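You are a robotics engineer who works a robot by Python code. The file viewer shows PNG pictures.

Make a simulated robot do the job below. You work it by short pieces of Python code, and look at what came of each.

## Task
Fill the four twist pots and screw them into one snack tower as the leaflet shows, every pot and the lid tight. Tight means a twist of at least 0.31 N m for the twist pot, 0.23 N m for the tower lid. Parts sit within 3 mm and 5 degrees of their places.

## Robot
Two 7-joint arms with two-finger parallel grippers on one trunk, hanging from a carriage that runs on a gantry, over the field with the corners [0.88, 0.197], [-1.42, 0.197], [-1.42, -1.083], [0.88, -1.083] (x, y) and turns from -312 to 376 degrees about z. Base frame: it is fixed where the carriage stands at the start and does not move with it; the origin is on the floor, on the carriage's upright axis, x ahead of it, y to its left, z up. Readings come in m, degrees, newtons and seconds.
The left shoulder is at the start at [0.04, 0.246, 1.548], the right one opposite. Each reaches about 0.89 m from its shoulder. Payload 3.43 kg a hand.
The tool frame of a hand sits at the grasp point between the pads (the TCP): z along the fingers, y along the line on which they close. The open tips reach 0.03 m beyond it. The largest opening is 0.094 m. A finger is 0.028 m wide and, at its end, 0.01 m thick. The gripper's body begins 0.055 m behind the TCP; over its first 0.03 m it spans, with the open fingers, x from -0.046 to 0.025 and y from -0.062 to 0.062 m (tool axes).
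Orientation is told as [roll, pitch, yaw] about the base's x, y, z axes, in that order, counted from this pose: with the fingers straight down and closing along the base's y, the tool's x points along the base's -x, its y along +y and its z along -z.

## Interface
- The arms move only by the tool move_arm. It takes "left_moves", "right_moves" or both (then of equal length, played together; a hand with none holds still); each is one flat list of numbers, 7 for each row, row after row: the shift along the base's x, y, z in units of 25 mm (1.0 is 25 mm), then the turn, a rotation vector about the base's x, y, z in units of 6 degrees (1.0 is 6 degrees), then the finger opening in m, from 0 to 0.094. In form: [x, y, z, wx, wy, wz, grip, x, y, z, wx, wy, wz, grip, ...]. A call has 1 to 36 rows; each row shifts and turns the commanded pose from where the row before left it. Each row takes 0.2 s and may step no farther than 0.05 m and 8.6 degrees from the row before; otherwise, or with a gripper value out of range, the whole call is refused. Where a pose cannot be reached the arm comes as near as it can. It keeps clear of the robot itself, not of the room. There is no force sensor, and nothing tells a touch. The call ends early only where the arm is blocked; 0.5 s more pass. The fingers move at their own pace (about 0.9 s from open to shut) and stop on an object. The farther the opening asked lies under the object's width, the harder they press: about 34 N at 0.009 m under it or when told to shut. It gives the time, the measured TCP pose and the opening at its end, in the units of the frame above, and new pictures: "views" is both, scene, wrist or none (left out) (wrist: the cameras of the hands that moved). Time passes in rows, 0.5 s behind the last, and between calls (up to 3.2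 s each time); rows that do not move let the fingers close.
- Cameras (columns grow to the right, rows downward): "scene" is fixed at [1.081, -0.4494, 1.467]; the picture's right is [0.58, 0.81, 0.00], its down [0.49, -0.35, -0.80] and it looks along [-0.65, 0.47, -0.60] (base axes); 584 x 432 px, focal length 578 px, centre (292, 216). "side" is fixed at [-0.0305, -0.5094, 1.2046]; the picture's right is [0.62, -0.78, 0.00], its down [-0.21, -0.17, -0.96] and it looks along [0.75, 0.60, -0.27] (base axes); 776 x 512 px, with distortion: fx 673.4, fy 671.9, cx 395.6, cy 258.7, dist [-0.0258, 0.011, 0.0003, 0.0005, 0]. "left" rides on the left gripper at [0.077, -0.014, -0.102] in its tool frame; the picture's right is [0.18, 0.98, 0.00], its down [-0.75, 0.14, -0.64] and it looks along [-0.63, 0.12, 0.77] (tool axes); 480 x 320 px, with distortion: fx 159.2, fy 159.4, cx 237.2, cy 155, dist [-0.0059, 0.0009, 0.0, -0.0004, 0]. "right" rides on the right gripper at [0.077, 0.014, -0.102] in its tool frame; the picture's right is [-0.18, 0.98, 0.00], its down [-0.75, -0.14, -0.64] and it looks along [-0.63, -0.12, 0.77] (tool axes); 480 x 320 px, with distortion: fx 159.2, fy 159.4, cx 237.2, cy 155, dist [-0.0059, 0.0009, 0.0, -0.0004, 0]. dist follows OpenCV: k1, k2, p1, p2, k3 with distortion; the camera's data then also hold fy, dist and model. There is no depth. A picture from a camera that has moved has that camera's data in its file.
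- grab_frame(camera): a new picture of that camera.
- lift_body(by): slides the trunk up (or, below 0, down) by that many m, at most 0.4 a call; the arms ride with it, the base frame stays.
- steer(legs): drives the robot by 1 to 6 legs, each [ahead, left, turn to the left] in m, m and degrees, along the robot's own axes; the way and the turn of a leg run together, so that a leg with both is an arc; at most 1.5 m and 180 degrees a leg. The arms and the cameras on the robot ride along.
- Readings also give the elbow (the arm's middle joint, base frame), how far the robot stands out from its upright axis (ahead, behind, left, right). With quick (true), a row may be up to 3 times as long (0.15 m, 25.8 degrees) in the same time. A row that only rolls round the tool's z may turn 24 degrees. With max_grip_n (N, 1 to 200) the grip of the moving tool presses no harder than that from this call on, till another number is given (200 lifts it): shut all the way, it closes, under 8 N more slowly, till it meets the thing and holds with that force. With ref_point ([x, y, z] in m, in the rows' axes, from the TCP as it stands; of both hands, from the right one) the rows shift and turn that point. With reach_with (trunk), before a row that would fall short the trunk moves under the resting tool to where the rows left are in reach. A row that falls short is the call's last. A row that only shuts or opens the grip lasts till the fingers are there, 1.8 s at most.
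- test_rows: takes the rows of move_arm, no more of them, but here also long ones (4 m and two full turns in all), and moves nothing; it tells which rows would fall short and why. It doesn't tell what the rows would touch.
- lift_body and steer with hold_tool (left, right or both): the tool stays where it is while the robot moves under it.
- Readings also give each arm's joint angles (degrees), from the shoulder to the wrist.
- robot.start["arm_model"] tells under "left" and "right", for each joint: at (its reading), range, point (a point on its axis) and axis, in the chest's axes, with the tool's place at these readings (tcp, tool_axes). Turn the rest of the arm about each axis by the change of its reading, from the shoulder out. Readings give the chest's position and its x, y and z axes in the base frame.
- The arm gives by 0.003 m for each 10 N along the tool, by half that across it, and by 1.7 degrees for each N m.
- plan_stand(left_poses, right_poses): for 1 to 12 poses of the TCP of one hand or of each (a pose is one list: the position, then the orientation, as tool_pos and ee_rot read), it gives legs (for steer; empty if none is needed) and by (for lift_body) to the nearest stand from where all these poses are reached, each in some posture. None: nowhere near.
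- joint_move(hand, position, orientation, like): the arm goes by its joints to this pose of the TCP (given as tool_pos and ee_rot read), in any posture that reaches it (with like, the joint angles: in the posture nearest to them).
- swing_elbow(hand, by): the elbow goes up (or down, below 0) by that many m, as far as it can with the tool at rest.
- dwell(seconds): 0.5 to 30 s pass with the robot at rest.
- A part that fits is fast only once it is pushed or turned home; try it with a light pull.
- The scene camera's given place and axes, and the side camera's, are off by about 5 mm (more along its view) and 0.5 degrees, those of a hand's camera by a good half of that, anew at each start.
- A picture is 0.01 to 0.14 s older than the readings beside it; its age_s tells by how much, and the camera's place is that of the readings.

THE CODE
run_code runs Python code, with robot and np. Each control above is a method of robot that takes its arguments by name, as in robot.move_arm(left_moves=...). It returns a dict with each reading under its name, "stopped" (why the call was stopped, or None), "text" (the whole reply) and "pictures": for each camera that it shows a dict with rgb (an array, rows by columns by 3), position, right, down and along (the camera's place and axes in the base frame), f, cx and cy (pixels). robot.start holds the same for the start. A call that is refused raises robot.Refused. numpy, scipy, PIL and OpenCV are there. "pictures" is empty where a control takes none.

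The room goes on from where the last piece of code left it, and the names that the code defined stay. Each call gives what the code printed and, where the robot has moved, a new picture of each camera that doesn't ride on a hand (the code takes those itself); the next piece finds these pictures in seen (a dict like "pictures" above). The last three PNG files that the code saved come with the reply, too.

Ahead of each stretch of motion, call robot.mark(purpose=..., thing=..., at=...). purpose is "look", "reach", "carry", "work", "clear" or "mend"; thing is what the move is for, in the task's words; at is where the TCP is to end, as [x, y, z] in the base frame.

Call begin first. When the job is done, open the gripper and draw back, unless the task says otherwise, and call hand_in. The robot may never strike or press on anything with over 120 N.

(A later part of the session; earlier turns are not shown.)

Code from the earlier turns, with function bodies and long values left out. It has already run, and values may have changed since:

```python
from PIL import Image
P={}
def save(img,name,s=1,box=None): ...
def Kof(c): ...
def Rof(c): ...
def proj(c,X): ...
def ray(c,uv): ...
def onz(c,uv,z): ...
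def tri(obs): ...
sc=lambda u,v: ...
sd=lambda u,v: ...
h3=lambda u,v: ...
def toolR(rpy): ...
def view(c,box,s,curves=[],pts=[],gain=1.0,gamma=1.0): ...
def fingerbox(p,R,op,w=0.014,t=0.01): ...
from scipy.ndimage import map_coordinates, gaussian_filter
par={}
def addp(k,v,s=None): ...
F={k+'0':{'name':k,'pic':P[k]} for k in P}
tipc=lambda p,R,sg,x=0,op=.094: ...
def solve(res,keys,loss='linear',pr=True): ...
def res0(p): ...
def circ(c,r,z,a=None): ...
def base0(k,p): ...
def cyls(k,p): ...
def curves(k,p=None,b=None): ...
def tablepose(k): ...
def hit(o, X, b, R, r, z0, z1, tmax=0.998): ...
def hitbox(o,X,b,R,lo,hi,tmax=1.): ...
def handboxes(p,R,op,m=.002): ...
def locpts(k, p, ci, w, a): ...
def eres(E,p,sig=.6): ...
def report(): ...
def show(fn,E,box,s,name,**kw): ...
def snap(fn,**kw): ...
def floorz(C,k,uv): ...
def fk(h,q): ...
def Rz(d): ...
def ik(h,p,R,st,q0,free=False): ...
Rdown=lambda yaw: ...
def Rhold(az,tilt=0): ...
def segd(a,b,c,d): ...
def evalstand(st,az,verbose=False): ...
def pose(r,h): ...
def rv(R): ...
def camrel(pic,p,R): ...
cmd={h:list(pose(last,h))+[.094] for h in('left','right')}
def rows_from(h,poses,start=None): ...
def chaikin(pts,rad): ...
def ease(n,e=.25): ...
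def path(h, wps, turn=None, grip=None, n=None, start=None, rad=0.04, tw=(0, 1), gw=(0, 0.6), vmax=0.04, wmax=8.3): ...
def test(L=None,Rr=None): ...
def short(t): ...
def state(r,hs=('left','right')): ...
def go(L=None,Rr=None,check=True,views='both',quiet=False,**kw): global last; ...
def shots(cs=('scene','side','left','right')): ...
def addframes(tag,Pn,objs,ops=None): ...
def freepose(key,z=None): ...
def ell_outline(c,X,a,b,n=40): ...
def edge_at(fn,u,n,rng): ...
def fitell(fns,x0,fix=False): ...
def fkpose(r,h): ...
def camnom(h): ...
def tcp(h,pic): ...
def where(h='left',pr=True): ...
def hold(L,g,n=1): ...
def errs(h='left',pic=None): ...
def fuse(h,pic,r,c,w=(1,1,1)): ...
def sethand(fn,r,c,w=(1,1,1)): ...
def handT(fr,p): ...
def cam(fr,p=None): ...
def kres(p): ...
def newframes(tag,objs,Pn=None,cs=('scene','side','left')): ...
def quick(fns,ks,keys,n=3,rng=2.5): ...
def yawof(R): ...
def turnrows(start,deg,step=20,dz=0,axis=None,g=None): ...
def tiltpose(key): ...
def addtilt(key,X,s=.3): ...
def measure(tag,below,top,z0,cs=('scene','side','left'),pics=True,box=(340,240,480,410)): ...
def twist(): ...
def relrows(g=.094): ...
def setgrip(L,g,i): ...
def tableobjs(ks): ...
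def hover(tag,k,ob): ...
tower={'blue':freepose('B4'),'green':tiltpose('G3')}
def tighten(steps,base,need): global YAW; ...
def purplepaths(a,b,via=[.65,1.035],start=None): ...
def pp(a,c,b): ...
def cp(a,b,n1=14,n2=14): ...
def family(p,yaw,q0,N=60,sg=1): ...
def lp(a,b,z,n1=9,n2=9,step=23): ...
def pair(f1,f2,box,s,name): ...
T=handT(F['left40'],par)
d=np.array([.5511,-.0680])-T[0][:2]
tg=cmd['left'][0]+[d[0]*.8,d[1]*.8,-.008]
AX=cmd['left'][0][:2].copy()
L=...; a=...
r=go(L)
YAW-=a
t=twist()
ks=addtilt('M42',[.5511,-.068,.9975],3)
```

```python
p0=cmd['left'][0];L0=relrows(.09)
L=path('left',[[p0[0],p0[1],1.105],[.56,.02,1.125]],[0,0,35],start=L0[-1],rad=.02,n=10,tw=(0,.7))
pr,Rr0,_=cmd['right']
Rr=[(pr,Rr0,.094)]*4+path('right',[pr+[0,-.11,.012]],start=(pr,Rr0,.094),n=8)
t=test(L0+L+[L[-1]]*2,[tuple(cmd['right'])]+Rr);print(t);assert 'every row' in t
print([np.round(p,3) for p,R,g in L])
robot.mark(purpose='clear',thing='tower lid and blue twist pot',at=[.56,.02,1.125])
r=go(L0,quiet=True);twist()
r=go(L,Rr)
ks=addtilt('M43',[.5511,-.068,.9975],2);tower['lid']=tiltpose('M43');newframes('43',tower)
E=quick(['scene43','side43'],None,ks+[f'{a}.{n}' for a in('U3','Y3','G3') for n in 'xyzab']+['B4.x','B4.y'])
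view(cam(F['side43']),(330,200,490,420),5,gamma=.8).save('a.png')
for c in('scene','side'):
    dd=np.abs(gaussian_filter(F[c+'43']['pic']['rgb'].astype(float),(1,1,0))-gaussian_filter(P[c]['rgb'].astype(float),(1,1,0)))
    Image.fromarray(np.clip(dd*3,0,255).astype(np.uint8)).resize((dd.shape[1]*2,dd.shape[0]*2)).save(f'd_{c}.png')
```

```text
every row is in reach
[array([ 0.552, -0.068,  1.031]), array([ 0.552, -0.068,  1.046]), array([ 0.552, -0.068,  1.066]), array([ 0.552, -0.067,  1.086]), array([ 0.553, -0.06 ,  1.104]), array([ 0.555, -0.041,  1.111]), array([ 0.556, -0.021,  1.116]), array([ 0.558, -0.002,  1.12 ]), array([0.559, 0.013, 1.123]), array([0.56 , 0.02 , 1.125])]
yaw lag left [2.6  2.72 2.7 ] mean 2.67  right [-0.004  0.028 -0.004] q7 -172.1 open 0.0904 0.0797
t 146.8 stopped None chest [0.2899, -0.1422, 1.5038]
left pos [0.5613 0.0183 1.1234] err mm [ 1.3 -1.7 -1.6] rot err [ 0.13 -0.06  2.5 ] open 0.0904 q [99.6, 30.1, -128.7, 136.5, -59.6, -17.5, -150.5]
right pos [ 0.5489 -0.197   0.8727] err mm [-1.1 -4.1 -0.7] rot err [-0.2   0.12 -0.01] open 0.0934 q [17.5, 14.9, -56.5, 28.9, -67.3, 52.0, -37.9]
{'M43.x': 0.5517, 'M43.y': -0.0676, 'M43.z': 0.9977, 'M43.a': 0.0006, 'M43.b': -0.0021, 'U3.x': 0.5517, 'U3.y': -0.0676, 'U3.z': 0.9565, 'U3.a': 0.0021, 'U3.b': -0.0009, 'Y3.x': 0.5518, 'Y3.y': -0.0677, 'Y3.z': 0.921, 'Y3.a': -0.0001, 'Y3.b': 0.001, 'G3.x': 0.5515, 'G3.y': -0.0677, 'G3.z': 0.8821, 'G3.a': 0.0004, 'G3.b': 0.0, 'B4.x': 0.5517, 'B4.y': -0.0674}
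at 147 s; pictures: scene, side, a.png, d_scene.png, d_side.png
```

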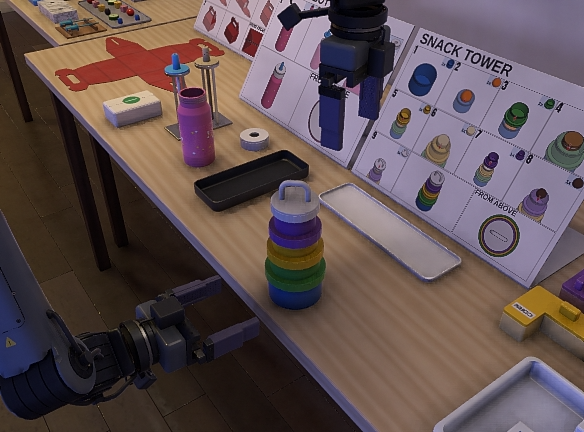

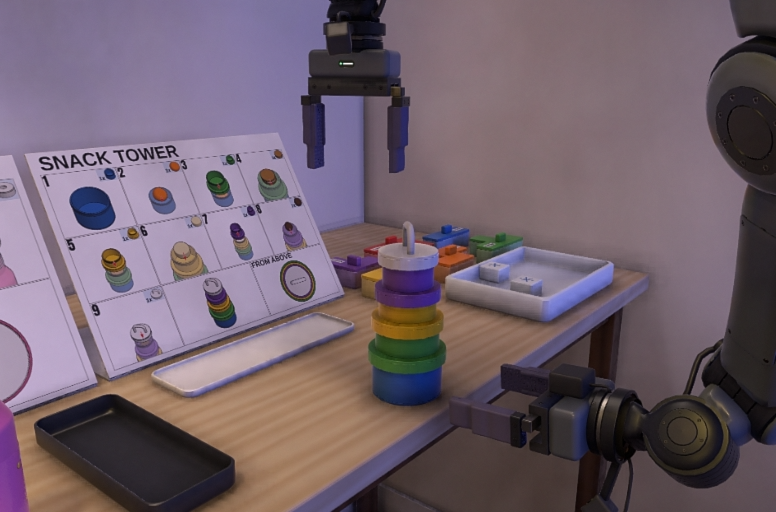

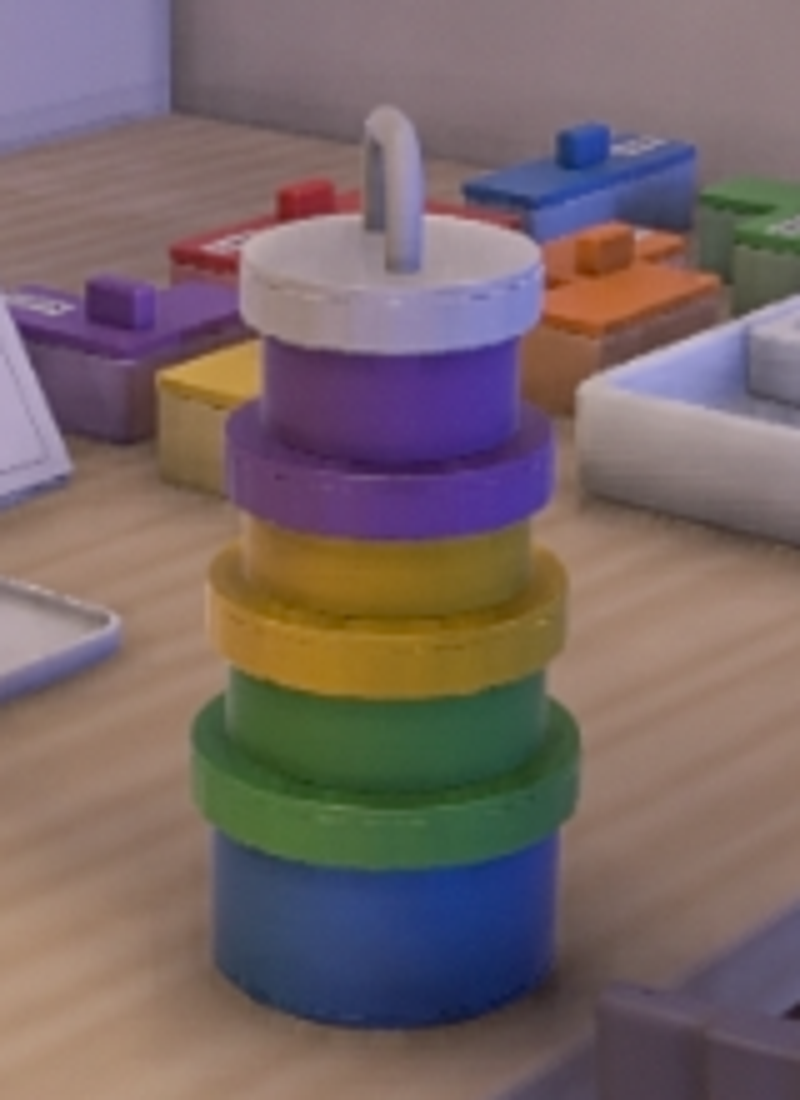

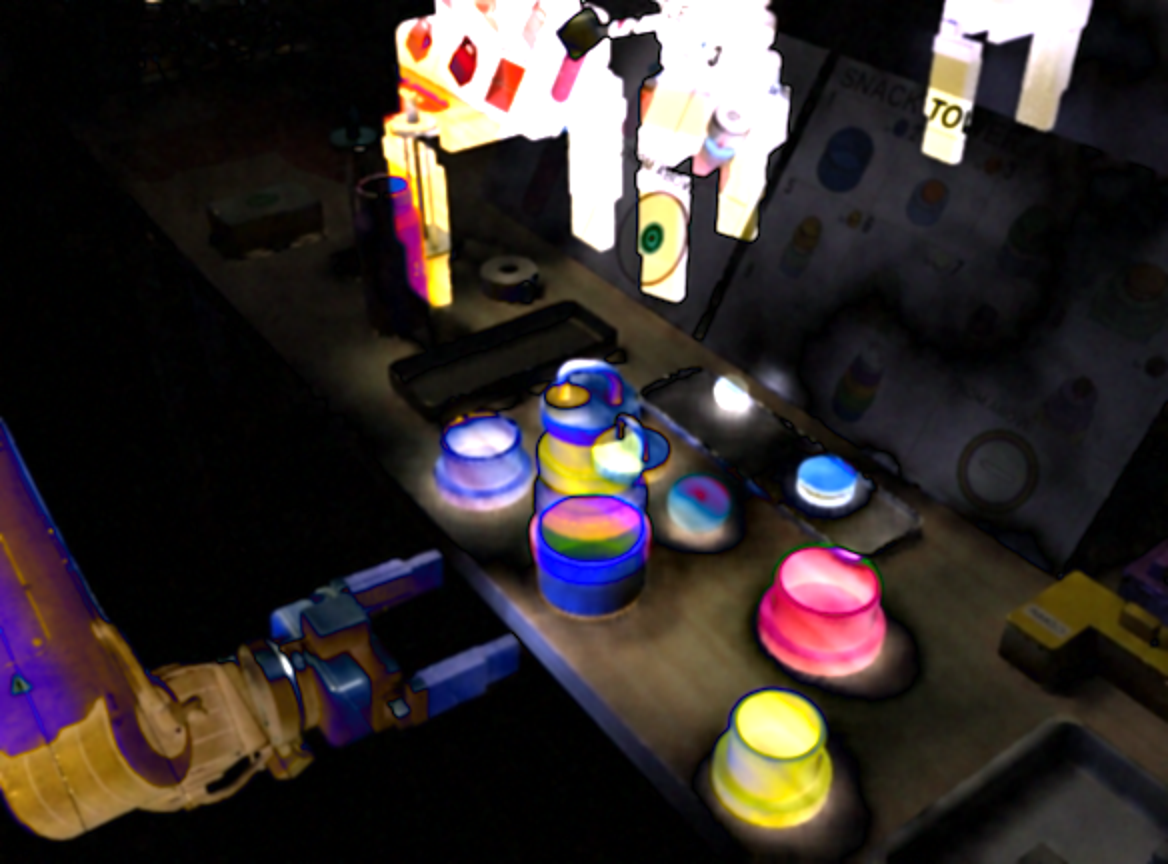

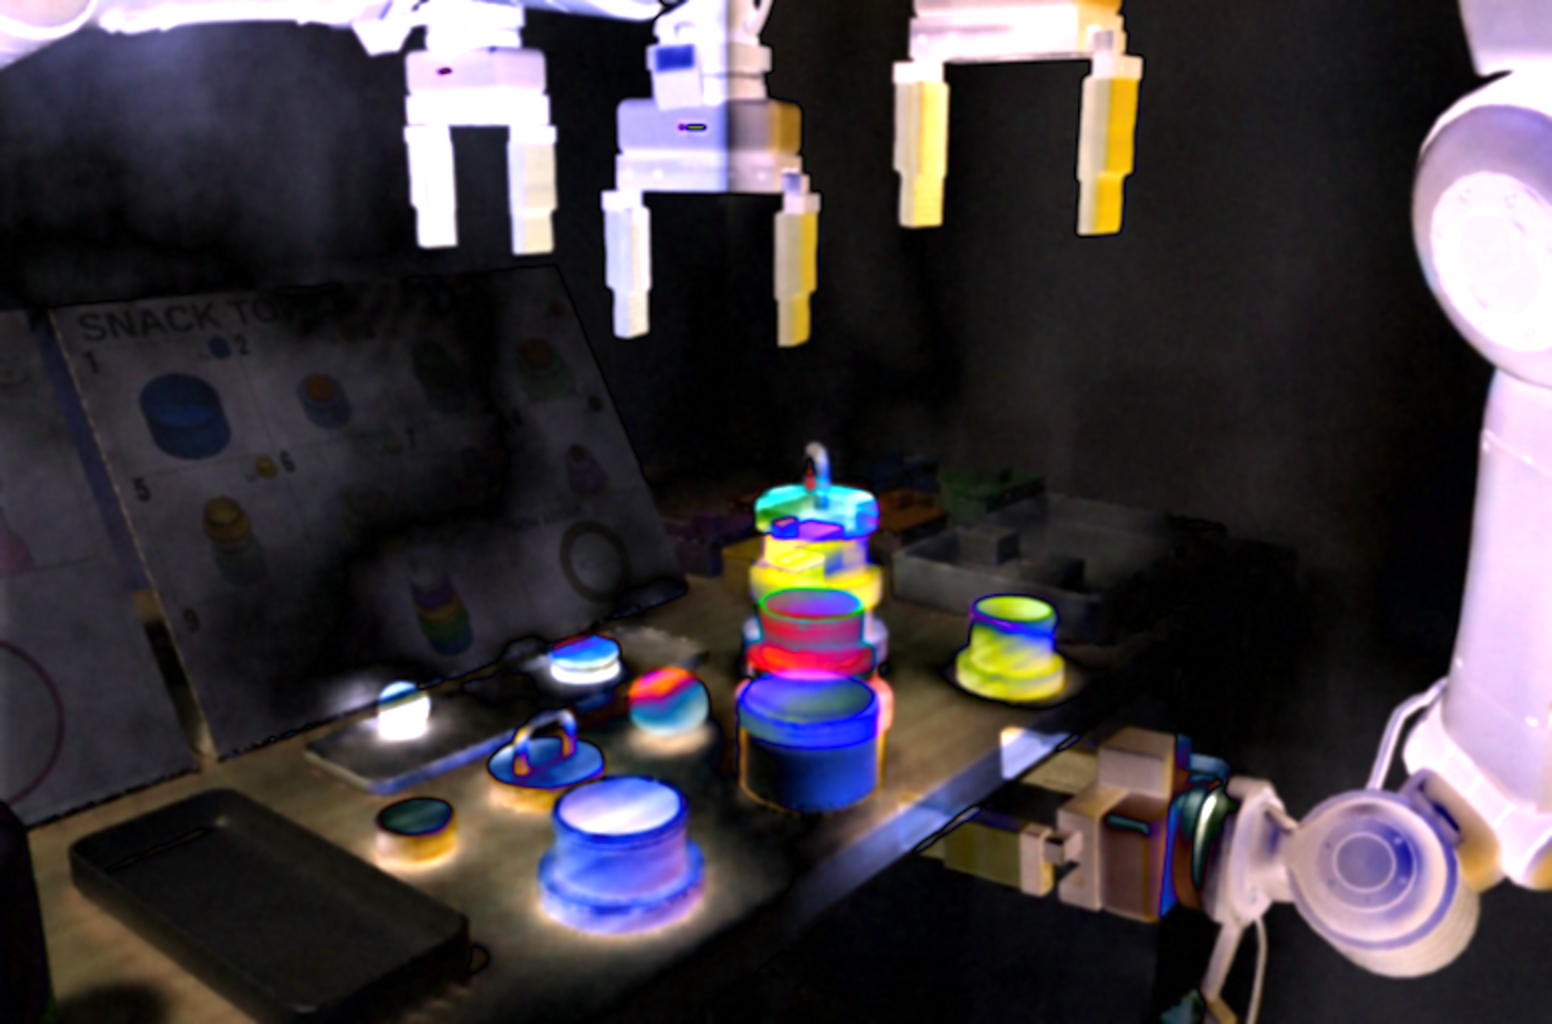

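Request:
hand_in()

```text
Handed in.
```

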